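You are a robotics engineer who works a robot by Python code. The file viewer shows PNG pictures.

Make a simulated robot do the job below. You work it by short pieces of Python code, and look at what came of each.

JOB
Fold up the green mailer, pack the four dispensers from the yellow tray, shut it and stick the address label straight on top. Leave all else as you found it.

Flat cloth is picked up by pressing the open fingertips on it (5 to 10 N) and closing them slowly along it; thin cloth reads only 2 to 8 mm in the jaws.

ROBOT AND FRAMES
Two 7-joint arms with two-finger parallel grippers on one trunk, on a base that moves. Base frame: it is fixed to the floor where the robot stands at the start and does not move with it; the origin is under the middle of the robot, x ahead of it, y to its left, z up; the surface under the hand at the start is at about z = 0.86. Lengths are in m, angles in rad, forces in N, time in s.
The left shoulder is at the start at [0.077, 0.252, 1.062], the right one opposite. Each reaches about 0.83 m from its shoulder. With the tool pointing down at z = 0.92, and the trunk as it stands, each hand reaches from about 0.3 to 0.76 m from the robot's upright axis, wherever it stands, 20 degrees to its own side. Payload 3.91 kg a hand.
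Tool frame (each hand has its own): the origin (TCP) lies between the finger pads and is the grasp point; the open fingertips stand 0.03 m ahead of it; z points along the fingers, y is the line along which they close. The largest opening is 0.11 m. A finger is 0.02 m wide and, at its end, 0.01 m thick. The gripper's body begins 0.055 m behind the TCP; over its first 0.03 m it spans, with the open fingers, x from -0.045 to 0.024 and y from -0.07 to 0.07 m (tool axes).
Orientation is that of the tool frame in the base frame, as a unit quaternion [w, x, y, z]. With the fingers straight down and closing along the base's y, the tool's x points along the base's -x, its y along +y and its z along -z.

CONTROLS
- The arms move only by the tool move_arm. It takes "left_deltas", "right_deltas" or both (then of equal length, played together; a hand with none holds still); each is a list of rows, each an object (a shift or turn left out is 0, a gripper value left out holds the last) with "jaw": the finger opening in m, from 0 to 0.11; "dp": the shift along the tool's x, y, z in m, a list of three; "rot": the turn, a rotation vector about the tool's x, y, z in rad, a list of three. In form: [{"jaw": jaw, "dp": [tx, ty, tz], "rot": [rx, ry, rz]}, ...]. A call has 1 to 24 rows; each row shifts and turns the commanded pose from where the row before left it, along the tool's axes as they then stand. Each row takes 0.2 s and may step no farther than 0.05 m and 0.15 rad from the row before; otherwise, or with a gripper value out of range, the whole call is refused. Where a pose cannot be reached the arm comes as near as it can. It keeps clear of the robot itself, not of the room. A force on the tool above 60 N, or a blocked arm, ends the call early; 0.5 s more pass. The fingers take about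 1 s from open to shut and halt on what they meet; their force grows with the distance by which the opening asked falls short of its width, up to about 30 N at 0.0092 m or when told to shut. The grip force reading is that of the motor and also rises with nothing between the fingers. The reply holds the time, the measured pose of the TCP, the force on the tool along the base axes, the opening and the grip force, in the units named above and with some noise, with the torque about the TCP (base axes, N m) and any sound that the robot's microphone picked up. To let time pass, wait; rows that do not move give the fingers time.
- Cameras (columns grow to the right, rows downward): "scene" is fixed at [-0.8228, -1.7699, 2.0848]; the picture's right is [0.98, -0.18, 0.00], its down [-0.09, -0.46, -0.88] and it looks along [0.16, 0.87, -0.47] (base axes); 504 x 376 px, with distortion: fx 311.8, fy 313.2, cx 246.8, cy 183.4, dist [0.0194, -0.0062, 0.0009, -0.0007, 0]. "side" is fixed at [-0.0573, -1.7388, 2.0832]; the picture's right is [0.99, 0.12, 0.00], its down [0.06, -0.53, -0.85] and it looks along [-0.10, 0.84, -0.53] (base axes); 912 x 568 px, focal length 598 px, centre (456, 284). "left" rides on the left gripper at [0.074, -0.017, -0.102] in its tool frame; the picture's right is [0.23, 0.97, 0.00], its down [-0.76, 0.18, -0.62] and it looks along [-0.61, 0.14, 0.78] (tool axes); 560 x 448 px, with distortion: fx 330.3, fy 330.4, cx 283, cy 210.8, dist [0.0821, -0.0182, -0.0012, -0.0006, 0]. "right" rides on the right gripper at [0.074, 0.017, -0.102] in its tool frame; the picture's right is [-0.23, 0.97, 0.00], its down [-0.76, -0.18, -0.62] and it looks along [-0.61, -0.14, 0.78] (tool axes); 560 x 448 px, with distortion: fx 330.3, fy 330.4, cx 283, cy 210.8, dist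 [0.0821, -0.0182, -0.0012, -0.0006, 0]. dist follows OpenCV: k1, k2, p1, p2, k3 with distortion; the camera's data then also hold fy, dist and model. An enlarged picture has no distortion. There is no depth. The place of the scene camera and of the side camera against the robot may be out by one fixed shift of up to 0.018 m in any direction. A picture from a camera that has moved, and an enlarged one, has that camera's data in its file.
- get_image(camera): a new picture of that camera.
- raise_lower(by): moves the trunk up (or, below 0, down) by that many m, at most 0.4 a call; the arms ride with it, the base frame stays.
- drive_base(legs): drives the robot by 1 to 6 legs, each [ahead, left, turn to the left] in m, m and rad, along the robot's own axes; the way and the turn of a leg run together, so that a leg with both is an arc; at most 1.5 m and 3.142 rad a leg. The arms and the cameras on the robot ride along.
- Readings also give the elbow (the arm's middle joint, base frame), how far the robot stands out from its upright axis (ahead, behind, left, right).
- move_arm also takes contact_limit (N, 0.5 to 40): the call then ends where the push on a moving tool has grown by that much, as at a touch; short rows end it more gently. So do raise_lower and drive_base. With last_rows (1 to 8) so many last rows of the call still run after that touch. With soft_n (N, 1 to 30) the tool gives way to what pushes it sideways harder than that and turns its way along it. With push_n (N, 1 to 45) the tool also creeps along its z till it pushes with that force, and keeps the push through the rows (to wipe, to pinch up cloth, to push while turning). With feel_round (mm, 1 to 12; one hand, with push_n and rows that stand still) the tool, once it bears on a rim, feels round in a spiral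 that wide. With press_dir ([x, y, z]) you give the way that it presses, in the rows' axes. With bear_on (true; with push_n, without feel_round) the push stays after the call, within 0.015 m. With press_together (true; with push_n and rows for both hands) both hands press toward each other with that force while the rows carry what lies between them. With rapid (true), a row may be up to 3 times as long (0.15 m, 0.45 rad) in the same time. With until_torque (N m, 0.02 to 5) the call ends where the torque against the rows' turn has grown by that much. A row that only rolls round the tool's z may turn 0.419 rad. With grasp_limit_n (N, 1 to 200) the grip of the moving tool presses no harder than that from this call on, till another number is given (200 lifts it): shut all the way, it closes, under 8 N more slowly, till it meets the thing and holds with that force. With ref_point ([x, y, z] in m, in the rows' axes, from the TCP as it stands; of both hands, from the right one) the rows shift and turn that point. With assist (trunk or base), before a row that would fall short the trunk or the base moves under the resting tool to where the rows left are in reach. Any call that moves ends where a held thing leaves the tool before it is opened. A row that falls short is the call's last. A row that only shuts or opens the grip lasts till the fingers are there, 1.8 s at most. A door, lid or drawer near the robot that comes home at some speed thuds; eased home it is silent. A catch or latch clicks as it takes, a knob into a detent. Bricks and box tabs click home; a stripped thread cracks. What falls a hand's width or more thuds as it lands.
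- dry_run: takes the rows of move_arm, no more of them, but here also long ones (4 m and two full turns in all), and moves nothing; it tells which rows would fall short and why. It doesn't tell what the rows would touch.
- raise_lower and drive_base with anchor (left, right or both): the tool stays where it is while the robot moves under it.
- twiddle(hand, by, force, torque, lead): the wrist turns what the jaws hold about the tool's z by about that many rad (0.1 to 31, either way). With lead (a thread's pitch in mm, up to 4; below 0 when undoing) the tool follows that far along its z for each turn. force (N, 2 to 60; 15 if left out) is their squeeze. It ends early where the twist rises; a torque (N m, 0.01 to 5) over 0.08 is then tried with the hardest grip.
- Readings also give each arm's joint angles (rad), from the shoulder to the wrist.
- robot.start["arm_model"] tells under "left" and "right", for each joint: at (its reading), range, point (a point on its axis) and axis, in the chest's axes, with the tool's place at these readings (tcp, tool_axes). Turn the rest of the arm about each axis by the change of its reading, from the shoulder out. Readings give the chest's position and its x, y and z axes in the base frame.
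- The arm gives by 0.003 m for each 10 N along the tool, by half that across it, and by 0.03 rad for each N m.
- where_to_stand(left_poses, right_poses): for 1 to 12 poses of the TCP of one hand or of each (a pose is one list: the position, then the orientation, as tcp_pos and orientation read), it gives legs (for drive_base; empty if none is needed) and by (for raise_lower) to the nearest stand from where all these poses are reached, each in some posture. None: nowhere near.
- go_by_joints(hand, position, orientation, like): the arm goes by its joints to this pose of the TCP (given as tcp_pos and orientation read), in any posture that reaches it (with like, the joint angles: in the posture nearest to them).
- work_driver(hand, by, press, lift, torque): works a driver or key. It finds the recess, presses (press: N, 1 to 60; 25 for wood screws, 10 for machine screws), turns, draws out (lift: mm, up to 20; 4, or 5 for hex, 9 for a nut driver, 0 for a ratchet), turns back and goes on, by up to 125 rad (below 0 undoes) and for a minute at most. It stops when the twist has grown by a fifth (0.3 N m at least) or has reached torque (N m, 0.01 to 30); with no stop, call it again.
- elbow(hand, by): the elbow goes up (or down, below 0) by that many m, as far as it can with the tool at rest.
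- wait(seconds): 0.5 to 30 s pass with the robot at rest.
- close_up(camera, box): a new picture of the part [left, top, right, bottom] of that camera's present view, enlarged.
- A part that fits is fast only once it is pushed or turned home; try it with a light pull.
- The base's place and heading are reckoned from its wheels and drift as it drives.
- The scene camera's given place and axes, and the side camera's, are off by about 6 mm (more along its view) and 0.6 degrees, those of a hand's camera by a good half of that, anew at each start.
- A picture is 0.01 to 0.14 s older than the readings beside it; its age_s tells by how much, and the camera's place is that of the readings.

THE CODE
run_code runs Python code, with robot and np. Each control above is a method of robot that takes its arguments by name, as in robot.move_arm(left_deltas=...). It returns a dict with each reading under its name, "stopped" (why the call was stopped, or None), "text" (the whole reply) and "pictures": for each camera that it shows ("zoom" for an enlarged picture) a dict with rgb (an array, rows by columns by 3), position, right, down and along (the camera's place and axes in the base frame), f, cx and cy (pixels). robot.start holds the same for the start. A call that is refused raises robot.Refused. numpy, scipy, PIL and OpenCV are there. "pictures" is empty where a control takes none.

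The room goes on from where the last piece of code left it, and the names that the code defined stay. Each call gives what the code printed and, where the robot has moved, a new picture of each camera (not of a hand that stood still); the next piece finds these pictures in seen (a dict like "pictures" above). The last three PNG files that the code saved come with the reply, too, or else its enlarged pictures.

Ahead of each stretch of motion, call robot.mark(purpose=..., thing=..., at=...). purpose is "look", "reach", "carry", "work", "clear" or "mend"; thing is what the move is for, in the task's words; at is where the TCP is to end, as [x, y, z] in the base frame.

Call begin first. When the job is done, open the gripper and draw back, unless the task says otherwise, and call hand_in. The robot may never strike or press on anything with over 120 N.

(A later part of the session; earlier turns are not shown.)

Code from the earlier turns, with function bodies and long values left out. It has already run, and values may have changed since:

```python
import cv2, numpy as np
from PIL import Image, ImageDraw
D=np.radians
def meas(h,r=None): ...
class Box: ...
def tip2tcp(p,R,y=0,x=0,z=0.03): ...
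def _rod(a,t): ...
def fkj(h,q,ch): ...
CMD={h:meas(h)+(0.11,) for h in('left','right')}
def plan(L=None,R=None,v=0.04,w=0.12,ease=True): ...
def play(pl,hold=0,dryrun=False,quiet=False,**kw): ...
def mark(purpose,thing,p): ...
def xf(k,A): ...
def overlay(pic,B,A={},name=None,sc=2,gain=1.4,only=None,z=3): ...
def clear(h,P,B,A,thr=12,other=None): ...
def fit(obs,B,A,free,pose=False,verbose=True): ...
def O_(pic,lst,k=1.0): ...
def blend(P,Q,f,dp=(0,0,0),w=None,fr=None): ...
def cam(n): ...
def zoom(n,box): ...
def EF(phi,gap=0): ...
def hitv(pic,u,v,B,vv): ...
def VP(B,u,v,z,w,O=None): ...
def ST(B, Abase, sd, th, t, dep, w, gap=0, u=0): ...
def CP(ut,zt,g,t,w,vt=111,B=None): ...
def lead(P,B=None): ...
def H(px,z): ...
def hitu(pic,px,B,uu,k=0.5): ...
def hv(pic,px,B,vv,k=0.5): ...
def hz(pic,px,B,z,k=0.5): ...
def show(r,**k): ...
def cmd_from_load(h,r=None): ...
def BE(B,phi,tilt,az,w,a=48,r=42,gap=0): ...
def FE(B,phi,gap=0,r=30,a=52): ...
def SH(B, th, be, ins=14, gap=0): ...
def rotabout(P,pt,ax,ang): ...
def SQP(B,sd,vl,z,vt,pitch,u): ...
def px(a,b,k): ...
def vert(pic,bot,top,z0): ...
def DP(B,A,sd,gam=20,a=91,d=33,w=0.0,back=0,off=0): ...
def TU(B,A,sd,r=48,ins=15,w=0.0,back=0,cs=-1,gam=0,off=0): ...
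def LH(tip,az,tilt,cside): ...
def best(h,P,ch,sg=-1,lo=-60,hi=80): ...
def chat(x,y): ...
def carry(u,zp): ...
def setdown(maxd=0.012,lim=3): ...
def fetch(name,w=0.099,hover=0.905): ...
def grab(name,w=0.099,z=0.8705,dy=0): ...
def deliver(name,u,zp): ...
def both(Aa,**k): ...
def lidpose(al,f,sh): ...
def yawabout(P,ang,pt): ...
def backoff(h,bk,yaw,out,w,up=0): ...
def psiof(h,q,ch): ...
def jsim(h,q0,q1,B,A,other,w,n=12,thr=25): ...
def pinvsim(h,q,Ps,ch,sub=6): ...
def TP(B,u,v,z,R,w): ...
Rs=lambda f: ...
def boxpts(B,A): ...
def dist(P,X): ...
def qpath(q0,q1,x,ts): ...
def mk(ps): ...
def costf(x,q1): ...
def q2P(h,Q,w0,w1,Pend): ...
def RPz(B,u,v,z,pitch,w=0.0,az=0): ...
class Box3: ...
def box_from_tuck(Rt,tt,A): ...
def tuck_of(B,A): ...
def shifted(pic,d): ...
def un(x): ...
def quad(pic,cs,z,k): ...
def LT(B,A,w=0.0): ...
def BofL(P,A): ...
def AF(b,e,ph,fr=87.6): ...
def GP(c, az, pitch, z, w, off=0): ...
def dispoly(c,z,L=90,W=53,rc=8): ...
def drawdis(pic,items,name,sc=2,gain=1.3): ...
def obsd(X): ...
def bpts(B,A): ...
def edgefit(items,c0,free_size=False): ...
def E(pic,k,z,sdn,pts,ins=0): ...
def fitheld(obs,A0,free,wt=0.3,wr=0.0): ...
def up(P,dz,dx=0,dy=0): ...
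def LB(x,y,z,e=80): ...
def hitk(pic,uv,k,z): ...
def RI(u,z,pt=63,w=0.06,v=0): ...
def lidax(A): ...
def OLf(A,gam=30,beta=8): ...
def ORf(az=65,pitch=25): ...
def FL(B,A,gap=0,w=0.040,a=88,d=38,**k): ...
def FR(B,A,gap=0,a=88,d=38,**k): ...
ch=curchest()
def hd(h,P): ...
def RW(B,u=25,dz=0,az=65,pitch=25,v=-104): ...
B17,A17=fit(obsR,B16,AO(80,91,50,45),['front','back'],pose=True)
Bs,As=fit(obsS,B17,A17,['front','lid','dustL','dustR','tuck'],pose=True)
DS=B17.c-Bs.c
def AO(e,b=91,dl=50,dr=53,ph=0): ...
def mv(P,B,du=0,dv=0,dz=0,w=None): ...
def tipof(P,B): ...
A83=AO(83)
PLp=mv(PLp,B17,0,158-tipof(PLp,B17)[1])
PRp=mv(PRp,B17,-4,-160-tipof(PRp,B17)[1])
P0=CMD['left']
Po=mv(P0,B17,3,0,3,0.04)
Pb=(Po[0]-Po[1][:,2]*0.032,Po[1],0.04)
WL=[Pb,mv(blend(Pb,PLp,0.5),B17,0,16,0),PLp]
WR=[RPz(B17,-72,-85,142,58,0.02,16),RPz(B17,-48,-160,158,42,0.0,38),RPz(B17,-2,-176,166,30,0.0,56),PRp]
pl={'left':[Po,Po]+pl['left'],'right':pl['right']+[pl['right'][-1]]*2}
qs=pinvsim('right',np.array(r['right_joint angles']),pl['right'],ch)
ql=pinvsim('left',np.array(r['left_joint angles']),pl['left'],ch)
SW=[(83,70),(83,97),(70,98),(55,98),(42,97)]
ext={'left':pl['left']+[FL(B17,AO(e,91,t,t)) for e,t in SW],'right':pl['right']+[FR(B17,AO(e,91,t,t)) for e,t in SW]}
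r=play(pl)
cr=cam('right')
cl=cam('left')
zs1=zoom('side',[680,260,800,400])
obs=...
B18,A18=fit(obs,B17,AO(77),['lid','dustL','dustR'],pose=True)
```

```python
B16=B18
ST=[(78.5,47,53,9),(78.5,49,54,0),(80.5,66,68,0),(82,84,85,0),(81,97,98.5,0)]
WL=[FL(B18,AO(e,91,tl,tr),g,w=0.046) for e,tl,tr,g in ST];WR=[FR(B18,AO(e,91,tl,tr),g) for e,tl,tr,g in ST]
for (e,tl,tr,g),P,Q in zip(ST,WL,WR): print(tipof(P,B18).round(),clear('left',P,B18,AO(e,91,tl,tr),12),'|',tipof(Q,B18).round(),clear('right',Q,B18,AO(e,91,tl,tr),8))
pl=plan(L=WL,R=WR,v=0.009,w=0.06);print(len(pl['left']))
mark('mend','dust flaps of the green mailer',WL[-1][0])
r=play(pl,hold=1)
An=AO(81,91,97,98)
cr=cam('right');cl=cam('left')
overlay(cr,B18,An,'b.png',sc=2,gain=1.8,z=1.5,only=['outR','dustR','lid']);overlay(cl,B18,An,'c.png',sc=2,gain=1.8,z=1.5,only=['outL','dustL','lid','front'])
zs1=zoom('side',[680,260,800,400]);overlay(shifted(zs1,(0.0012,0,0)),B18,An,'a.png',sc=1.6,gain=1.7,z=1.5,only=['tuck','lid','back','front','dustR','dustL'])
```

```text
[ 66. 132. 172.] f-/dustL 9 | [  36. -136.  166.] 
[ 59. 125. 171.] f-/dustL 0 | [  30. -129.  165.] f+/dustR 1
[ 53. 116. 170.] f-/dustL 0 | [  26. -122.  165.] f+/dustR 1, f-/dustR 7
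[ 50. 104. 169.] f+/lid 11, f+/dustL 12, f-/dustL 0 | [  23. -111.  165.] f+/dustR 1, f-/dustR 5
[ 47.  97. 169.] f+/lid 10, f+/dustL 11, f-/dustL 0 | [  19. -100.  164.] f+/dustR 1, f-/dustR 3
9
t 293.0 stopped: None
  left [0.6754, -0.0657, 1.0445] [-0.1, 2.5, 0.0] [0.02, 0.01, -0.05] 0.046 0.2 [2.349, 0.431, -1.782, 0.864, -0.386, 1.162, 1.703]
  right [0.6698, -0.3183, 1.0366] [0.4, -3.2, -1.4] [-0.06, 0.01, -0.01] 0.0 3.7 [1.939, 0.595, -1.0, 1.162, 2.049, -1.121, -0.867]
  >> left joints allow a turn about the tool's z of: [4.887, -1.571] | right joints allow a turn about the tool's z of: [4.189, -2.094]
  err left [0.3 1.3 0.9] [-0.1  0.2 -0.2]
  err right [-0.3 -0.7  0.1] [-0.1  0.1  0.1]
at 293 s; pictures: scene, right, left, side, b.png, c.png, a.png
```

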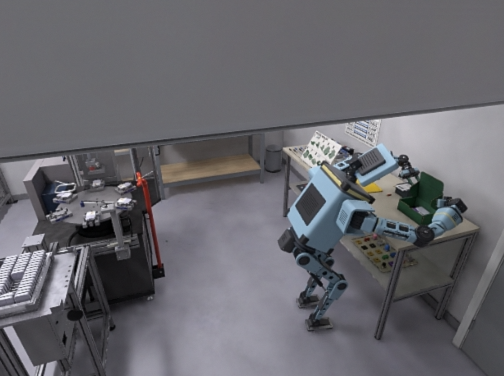

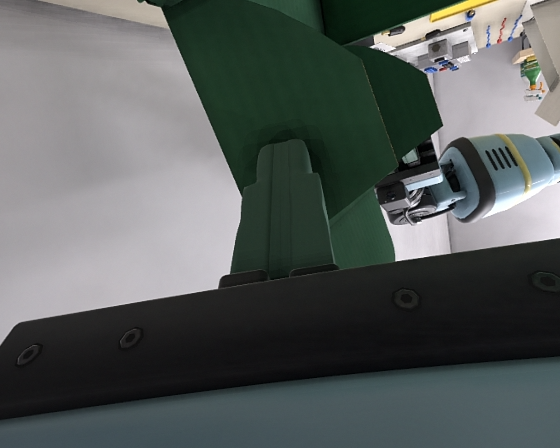

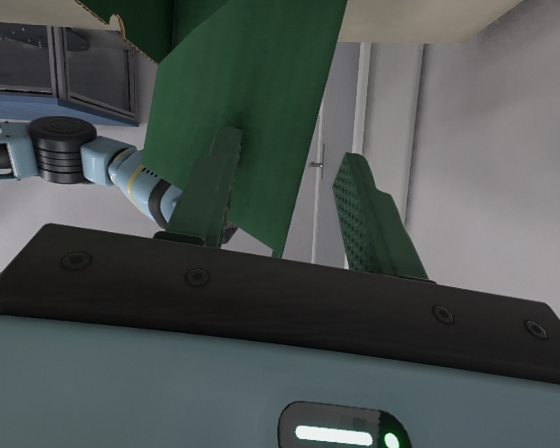

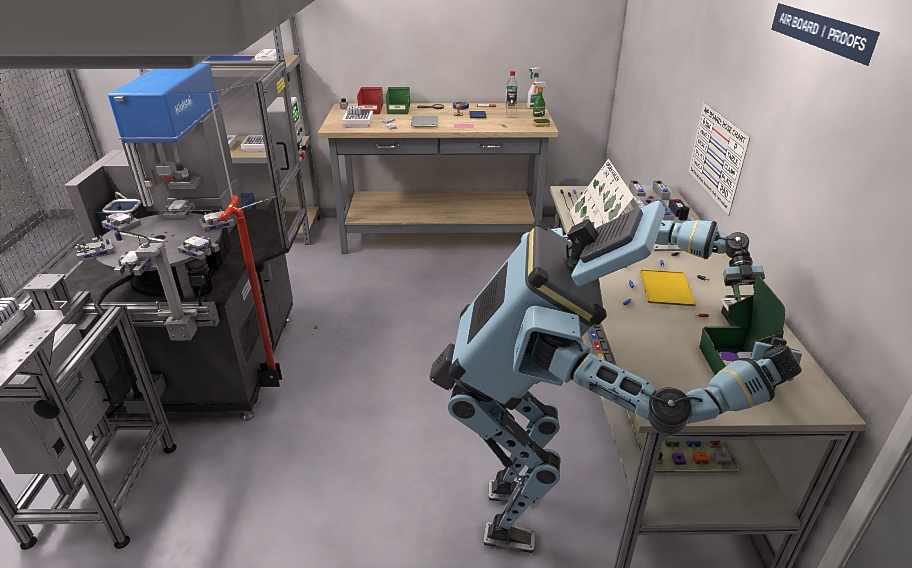

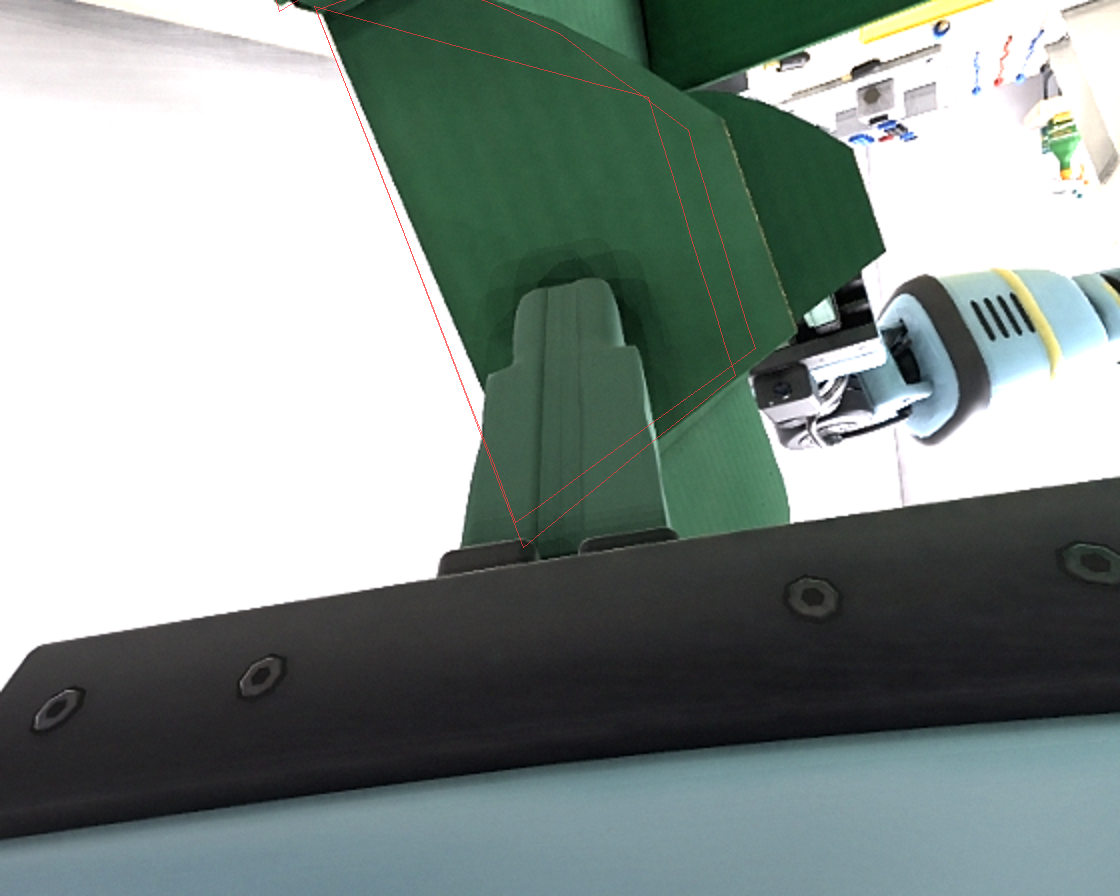

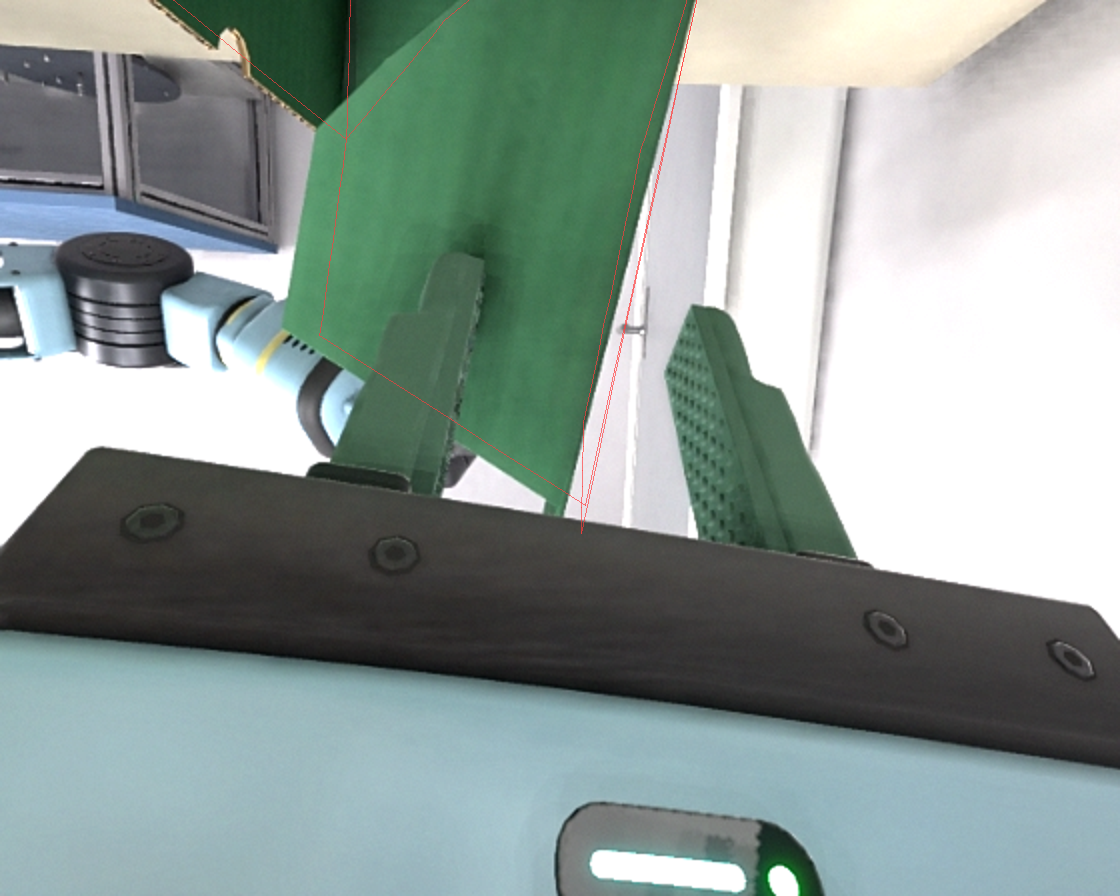

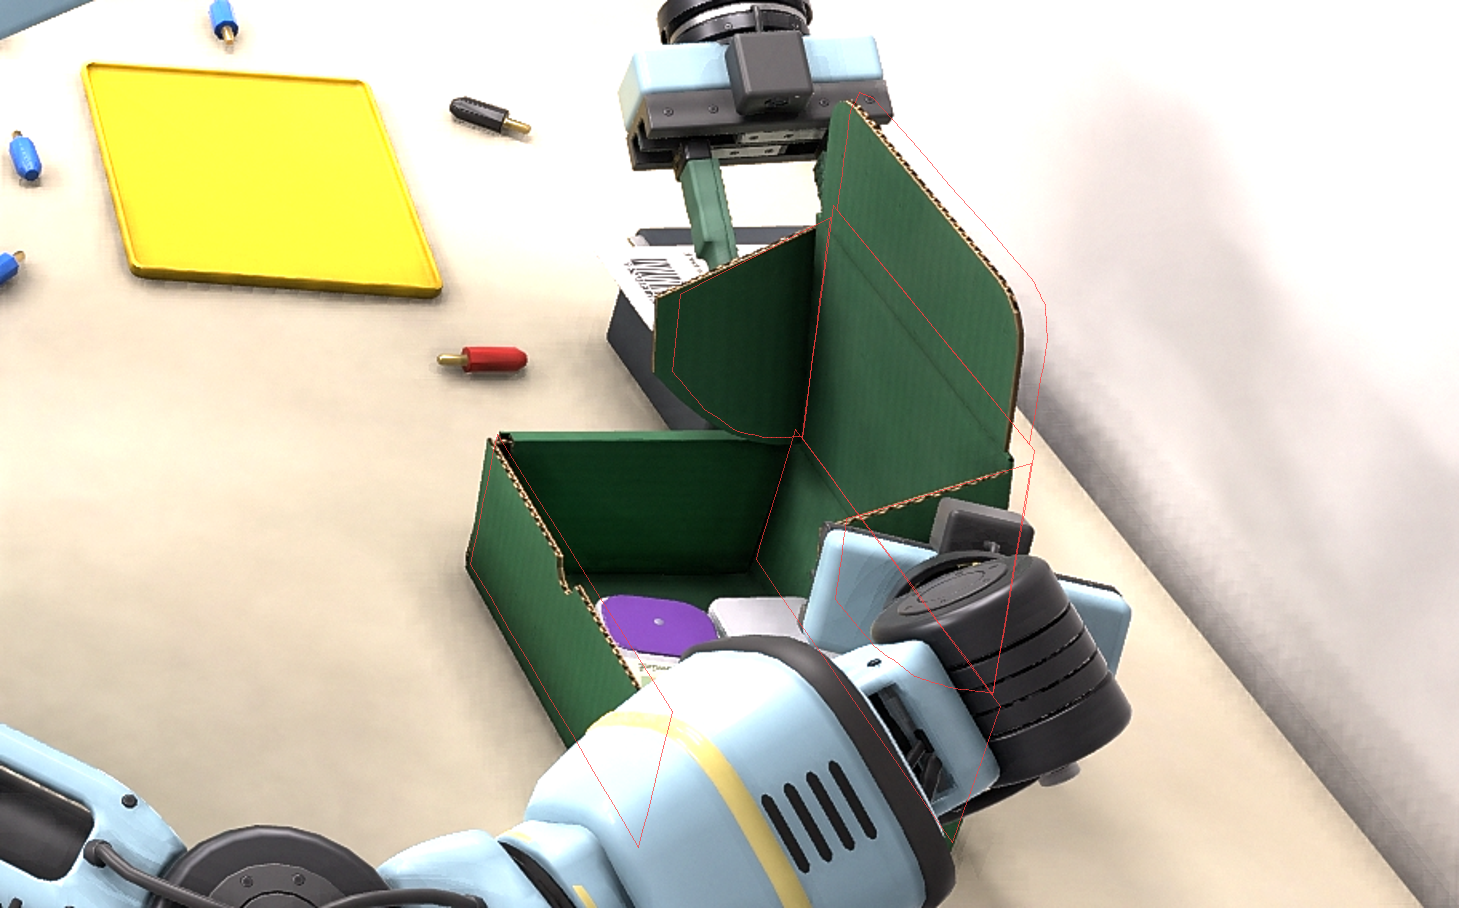

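```python
obs=O_(cr,[('dustR',(261,-170,0),(797,333)),('dustR',(215,-170,0),(725,122)),('dustL',(261,170,3),(885,250)),('dustL',(215,170,3),(852,149)),('lid',(156,-97.5,0),(326,20))],1/2)+O_(cl,[('dustL',(261,170,0),(283,328)),('dustL',(215,170,0),(317,127)),('dustL',(287,98,0),(549,503)),('front',(-154.5,12,1.5),(218,47)),('front',(-154.5,-12,1.5),(246,78))],1/2)+O_(shifted(zs1,(0.0012,0.001,0)),[('dustL',(261,170,1.5),(657,297)),('dustL',(215,170,3),(654,370)),('lid',(294,-97.5,1.5),(1011,458)),('front',(-154.5,105,1.5),(492,440)),('dustL',(287,98,1.5),(816,227))],1/1.6)
B19,A19=fit(obs,B18,An,['lid','dustL','dustR'],pose=True);print('e',180-A19['back']-A19['lid'])
for h in('left','right'):
    p,R=meas(h);P=(p,R,CMD[h][2]);k='dustL' if h=='left' else 'dustR';Rk,tk=xf(k,A19)
    print(h,clear(h,P,B19,A19,14),'tip in flap coords',(Rk.T@(tipof(P,B19)-tk)).round(1))
zl=zoom('left',[170,0,450,224]);Image.fromarray(np.clip(zl['rgb']*1.8,0,255).astype(np.uint8)).resize((1120,896)).save('c.png')
zs3=zoom('side',[725,300,775,340]);Image.fromarray(np.clip(zs3['rgb']*2.4,0,255).astype(np.uint8)).resize((1459,909),Image.BICUBIC).save('a.png')
```

```text
{'back': 91.0, 'lid': 9.7, 'earBL': 90.0, 'dustR': 109.5, 'earBR': 90.0, 'front': 86.8, 'earFR': 90.0, 'earFL': 90.0, 'outR': 90.0, 'stripR': 88.0, 'inR': 92.0, 'outL': 90.0, 'stripL': 88.0, 'inL': 91.0, 'dustL': 91.6, 'tuck': 0.0} [ 0.6404 -0.1989  0.8595] 7.67 res mm [[-1.8, -1.2], [-1.2, -1.0], [1.4, 1.4], [1.4, -2.3], [-3.2, -5.4], [-0.9, -1.4], [-1.4, -2.3], [0.9, -1.0], [-4.4, -3.8], [-0.6, -4.9], [2.6, -0.5], [2.1, 2.4], [3.2, 0.2], [-0.1, -0.5], [1.0, -1.3]]
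e 79.32296862189598
left f-/dustL 2 tip in flap coords [243.4 101.3  -2.7]
right f+/dustR 4, f-/dustR 4 tip in flap coords [ 243.2 -127.    -9. ]
at 293 s; pictures: c.png, a.png
```

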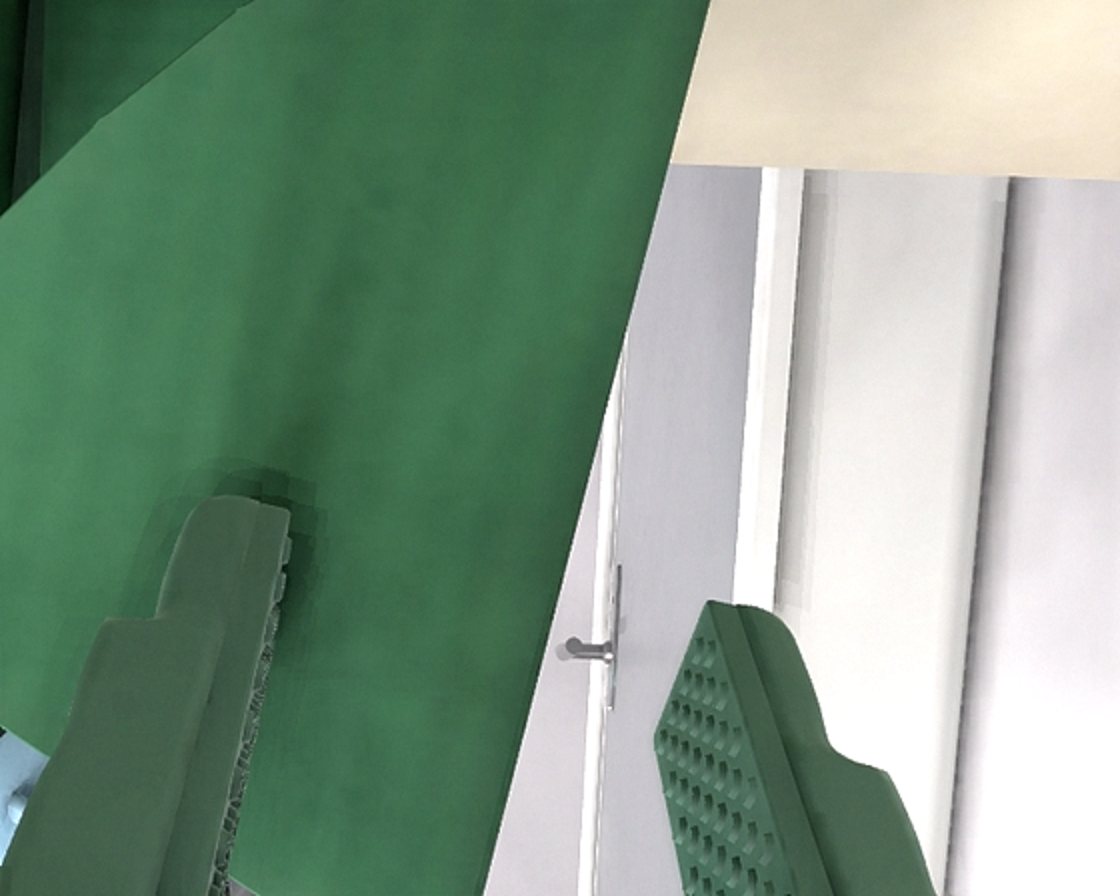

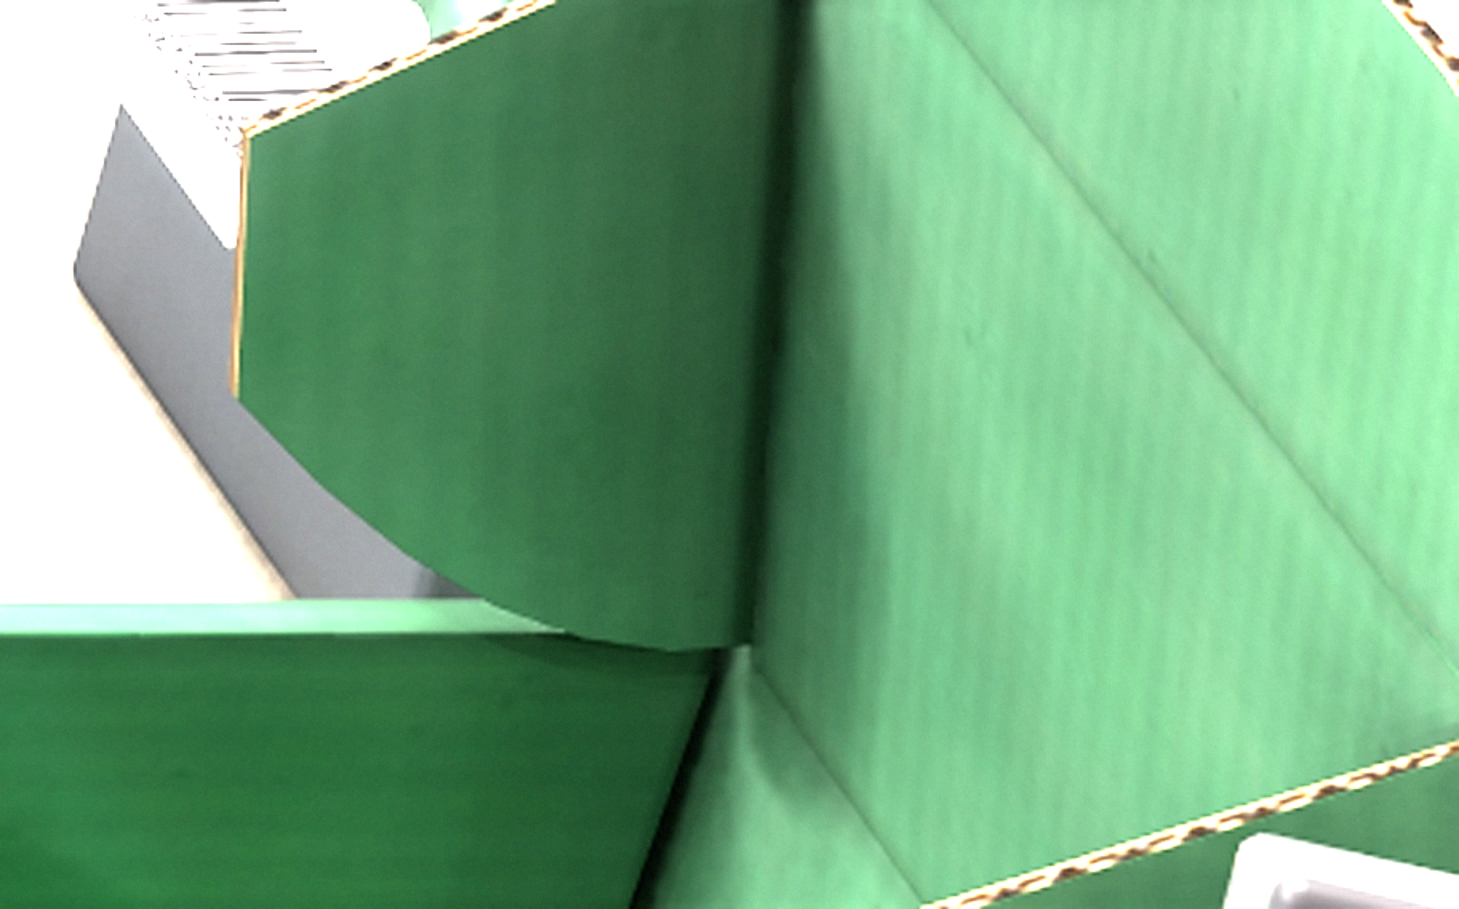

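```python
B19=Box([0.6415,-0.1982,0.8595],D(7.8));B16=B19
Hh=B19.P(71.6,0,83.4);axv=B19.R[:,1]
PR0=CMD['right'];tipR0=PR0[0]+PR0[1][:,2]*0.03
def RS(e,dv=0):
    t=Hh+_rod(axv,-D(79-e))@(tipR0-Hh)+axv*dv/1000;return (tip2tcp(t,PR0[1]),PR0[1],0.0)
def LS(e,th,w,beta): return FL(B19,AO(e,91,th,100),0,w=w,d=32,beta=beta)
print(tipof(RS(56),B19),tipof(CMD['left'],B19))
ST=[(76,95,0.040,10),(70,97,0.033,13),(63,97,0.031,14),(56,97,0.031,14)]
WL=[LS(*x) for x in ST];WR=[RS(x[0]) for x in ST]
for x,P,Q in zip(ST+[(45,97),(38,97)],WL+[LS(45,97,0.031,14),LS(38,97,0.031,14)],WR+[RS(45),RS(38)]):
    A=AO(x[0],91,x[1],102);print(tipof(P,B19).round(),clear('left',P,B19,A,12),hd('left',P),'|',tipof(Q,B19).round(),clear('right',Q,B19,A,12))
pl=plan(L=WL,R=WR,v=0.012,w=0.06);print(len(pl['left']),play(pl,dryrun=True))
mark('work','lid of the green mailer',WL[-1][0])
r=play(pl,hold=1)
An=AO(56,91,97,102)
cr=cam('right');cl=cam('left')
overlay(cr,B19,An,'b.png',sc=2,gain=1.8,z=1.5,only=['outR','dustR','lid']);overlay(cl,B19,An,'c.png',sc=2,gain=1.8,z=1.5,only=['outL','dustL','lid','front'])
zs1=zoom('side',[680,260,800,400]);overlay(shifted(zs1,(0.0012,0.001,0)),B19,An,'a.png',sc=1.6,gain=1.7,z=1.5,only=['tuck','lid','back','front','dustR','dustL'])
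```

```text
[ -4.2821 -97.4494 139.1044] [ 50.013   99.6439 168.6961]
[ 43.  98. 167.] f+/lid 10, f+/dustL 11, f-/dustL 0 63 | [ 19. -97. 162.] f+/dustR -0, f-/dustR 1
[ 30.  97. 162.] f+/lid 2, f+/dustL 4, f-/dustL 0 61 | [ 11. -97. 156.] f+/dustR -0, f-/dustR 0
[ 20.  97. 156.] f+/lid 0, f+/dustL 2, f-/dustL 0 59 | [  3. -97. 148.] f+/dustR -0, f-/dustR 1
[ 12.  97. 149.] f+/lid 0, f+/dustL 2, f-/dustL 0 57 | [ -4. -97. 139.] f+/dustR -1, f-/dustR 1
[  0.  97. 137.] f+/lid 0, f+/dustL 2, f-/dustL 0 54 | [-14. -97. 124.] f+/dustR -1, f-/dustR 1
[ -6.  97. 128.] f+/lid 0, f+/dustL 2, f-/dustL 0 52 | [-18. -97. 113.] f+/dustR -1, f-/dustR 0
9 every row is in reach
t 295.4 stopped: None
  left [0.6337, -0.0753, 1.026] [1.8, 0.8, 1.7] [-0.08, -0.04, -0.01] 0.0313 1.0 [2.388, 0.639, -1.792, 1.367, -0.602, 0.775, 1.504]
  right [0.6426, -0.3229, 1.0109] [0.3, -2.2, 0.2] [-0.05, -0.01, 0.0] 0.0 3.3 [1.852, 0.684, -0.988, 1.337, 2.033, -1.056, -0.829]
  >> left joints allow a turn about the tool's z of: [4.712, -2.094] | right joints allow a turn about the tool's z of: [4.189, -2.269]
  err left [0.3 1.1 1.3] [-0.5 -0.2  0.2]
  err right [ 0.  -1.6 -0.4] [-0.1  0.1  0.1]
at 295 s; pictures: scene, right, left, side, b.png, c.png, a.png
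```

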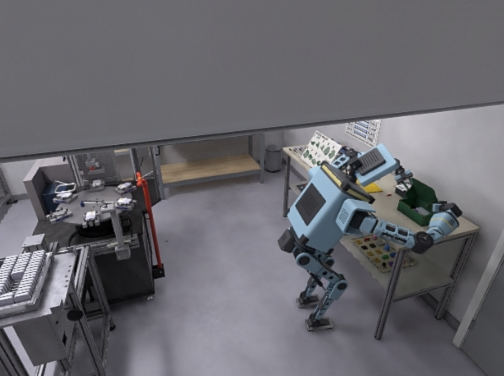

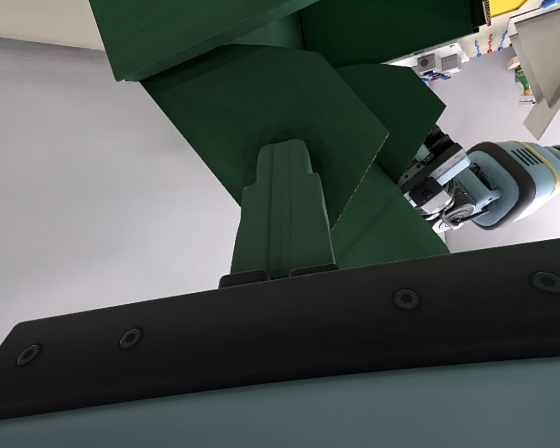

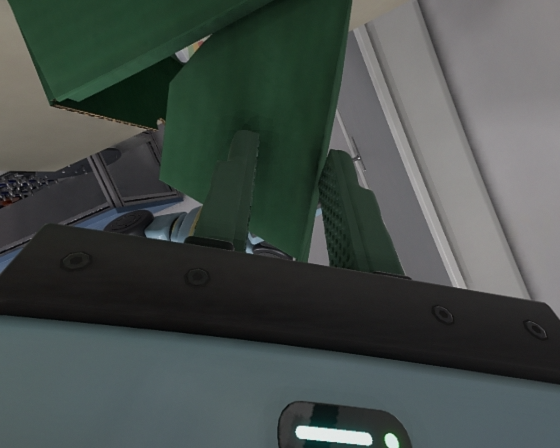

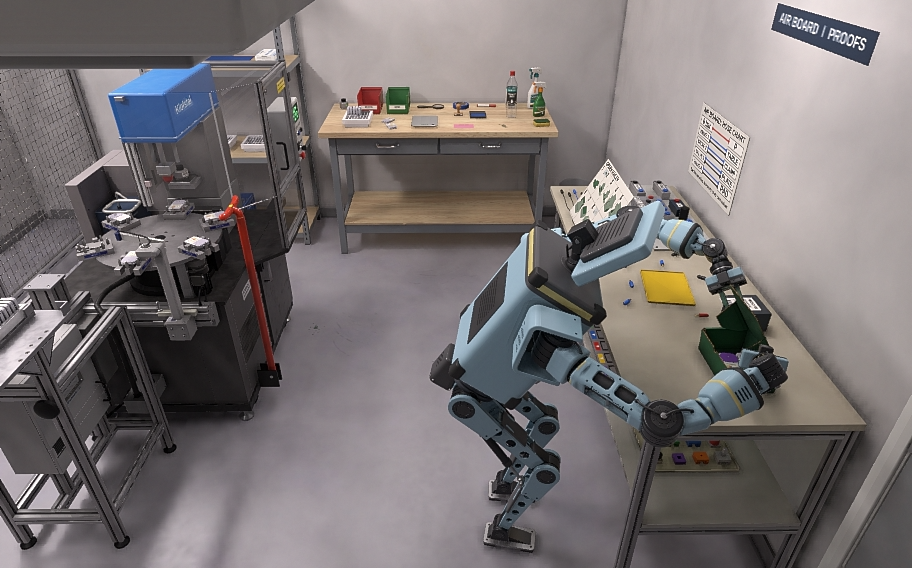

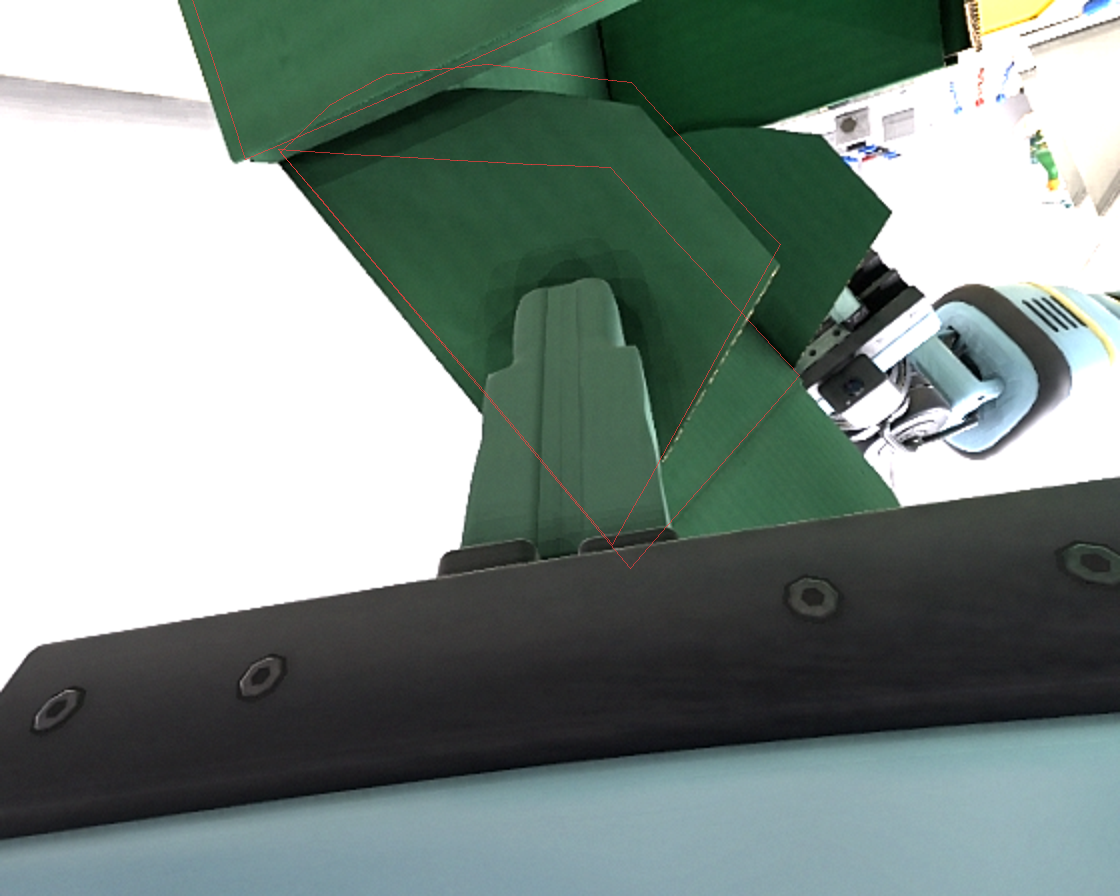

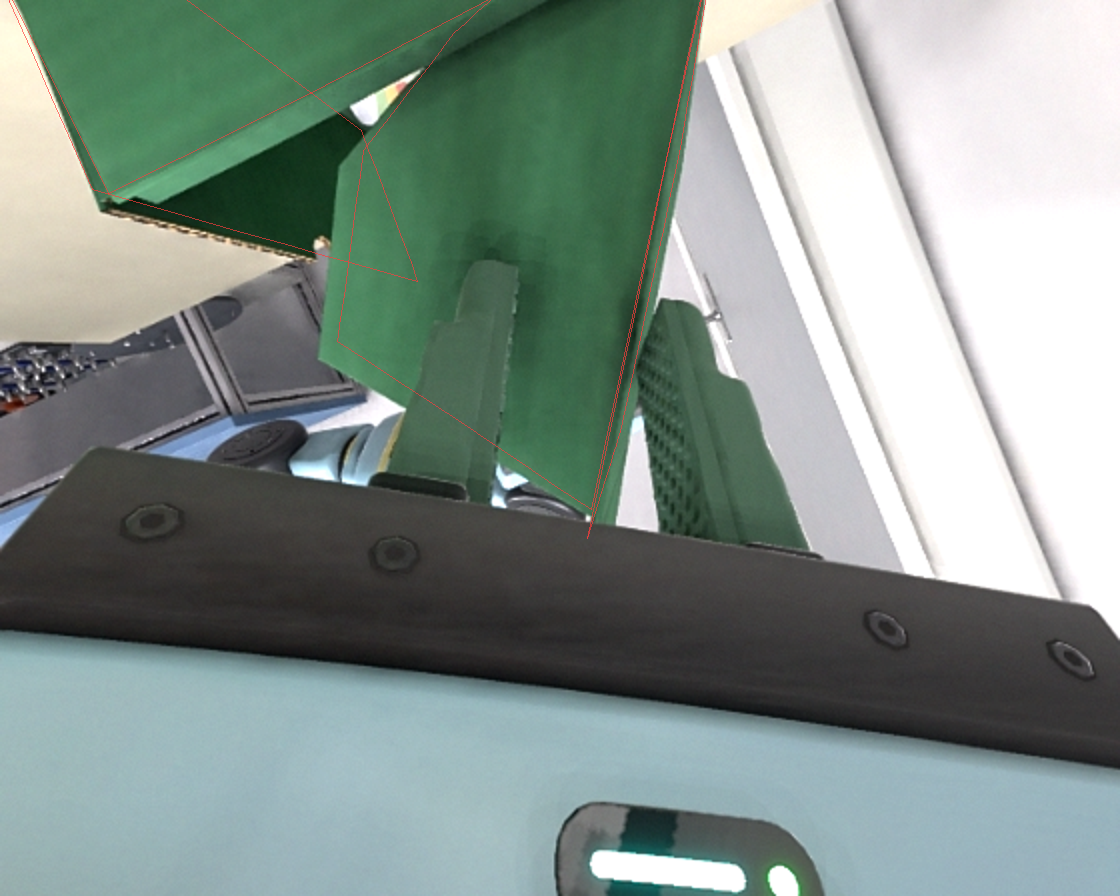

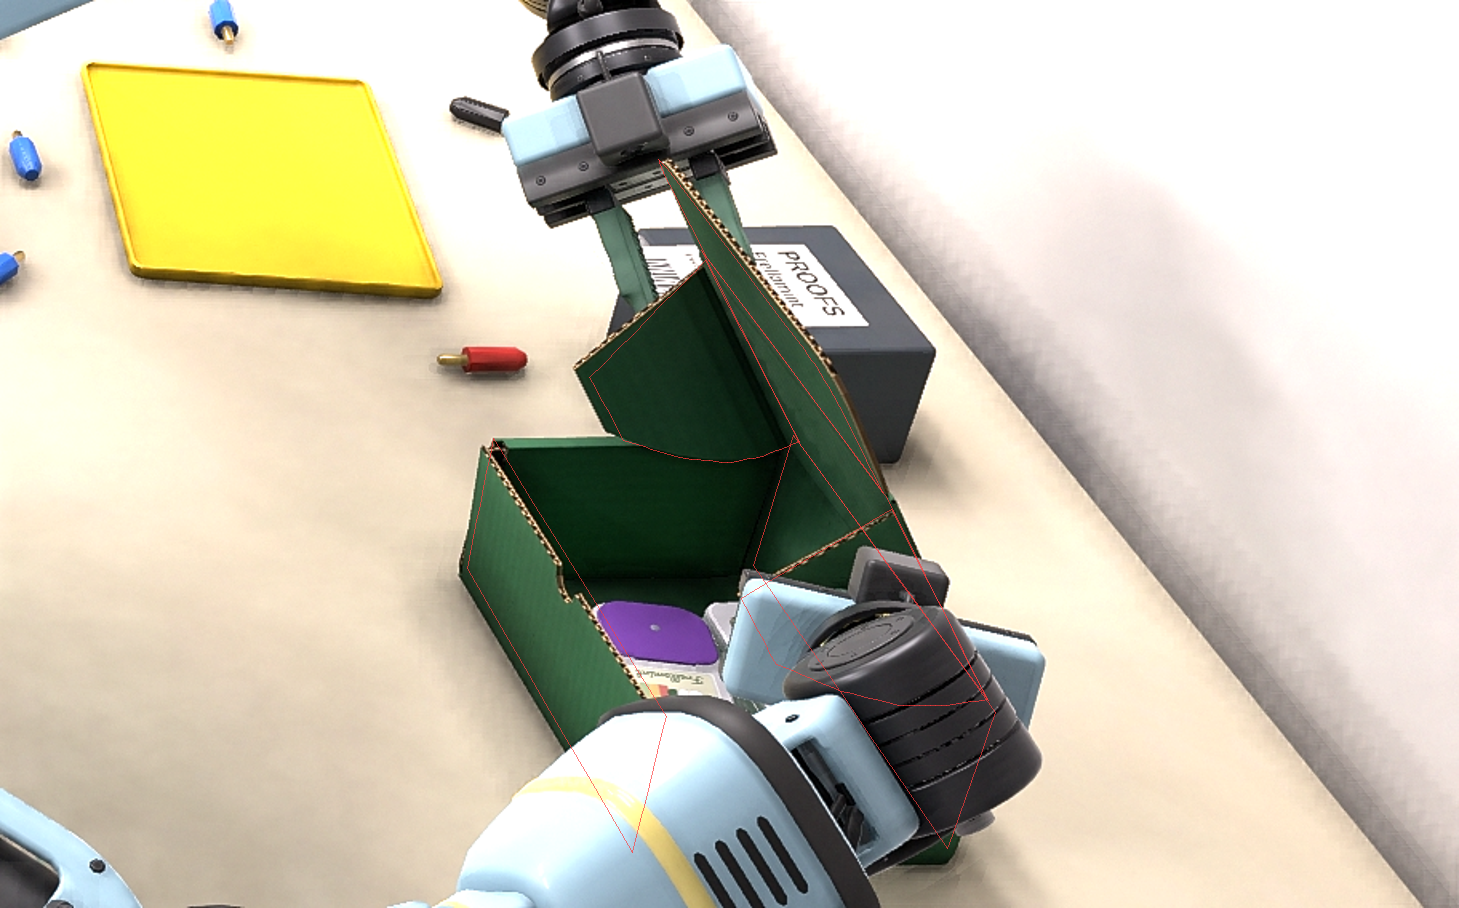

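```python
print(r['right_elbow'],r['left_elbow'])
ST=[(49,98,0.030,15),(42,98.5,0.0295,16),(35,98.5,0.0295,17)]
WL=[LS(*x) for x in ST];WR=[RS(x[0]) for x in ST]
pl=plan(L=WL,R=WR,v=0.012,w=0.06)
print([clear('left',P,B19,AO(x[0],91,97,102),9) for P,x in zip(WL,ST)],[hd('left',P) for P in WL])
qs=pinvsim('right',np.array(r['right_joint angles']),pl['right'],ch);print('elbow',fkj('right',qs[-1],ch)[3][3])
mark('work','lid of the green mailer',WL[-1][0])
r=play(pl,hold=1);print(r['right_elbow'],r['left_elbow'])
An=AO(35,91,97,102)
cr=cam('right');cl=cam('left')
overlay(cr,B19,An,'b.png',sc=2,gain=1.8,z=1.5,only=['outR','dustR','lid']);overlay(cl,B19,An,'c.png',sc=2,gain=1.8,z=1.5,only=['outL','dustL','lid','front'])
zs1=zoom('side',[680,280,800,400]);overlay(shifted(zs1,(0.0012,0.001,0)),B19,An,'a.png',sc=1.6,gain=1.7,z=1.5,only=['tuck','lid','back','front','dustR'])
```

```text
[0.3238, -0.6105, 1.0024] [0.3388, 0.2591, 1.1283]
['f+/lid -1, f+/dustL 1, f-/dustL -0', 'f+/lid -2, f+/dustL 1, f-/dustL -0', 'f+/lid -2, f+/dustL 1, f-/dustL -0'] [55, 53, 51]
elbow [ 0.311  -0.6235  0.9852]
t 297.4 stopped: None
  left [0.6083, -0.08, 1.0003] [1.6, 2.0, 4.3] [-0.13, -0.1, 0.06] 0.0301 2.1 [2.431, 0.733, -1.899, 1.655, -0.824, 0.435, 1.4]
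  right [0.6277, -0.3257, 0.9807] [0.6, -1.7, -3.0] [-0.08, -0.01, 0.03] 0.0 3.3 [1.787, 0.737, -1.005, 1.426, 2.04, -0.993, -0.845]
  >> left joints allow a turn about the tool's z of: [4.712, -2.793] | right joints allow a turn about the tool's z of: [4.189, -2.094]
  err left [-0.6  1.6  3.5] [-0.5 -0.3  0.1]
  err right [-0.1 -2.3  0.3] [-0.3  0.1  0.3]
[0.3111, -0.6242, 0.988] [0.3165, 0.2826, 1.1295]
at 297 s; pictures: scene, right, left, side, b.png, c.png, a.png
```

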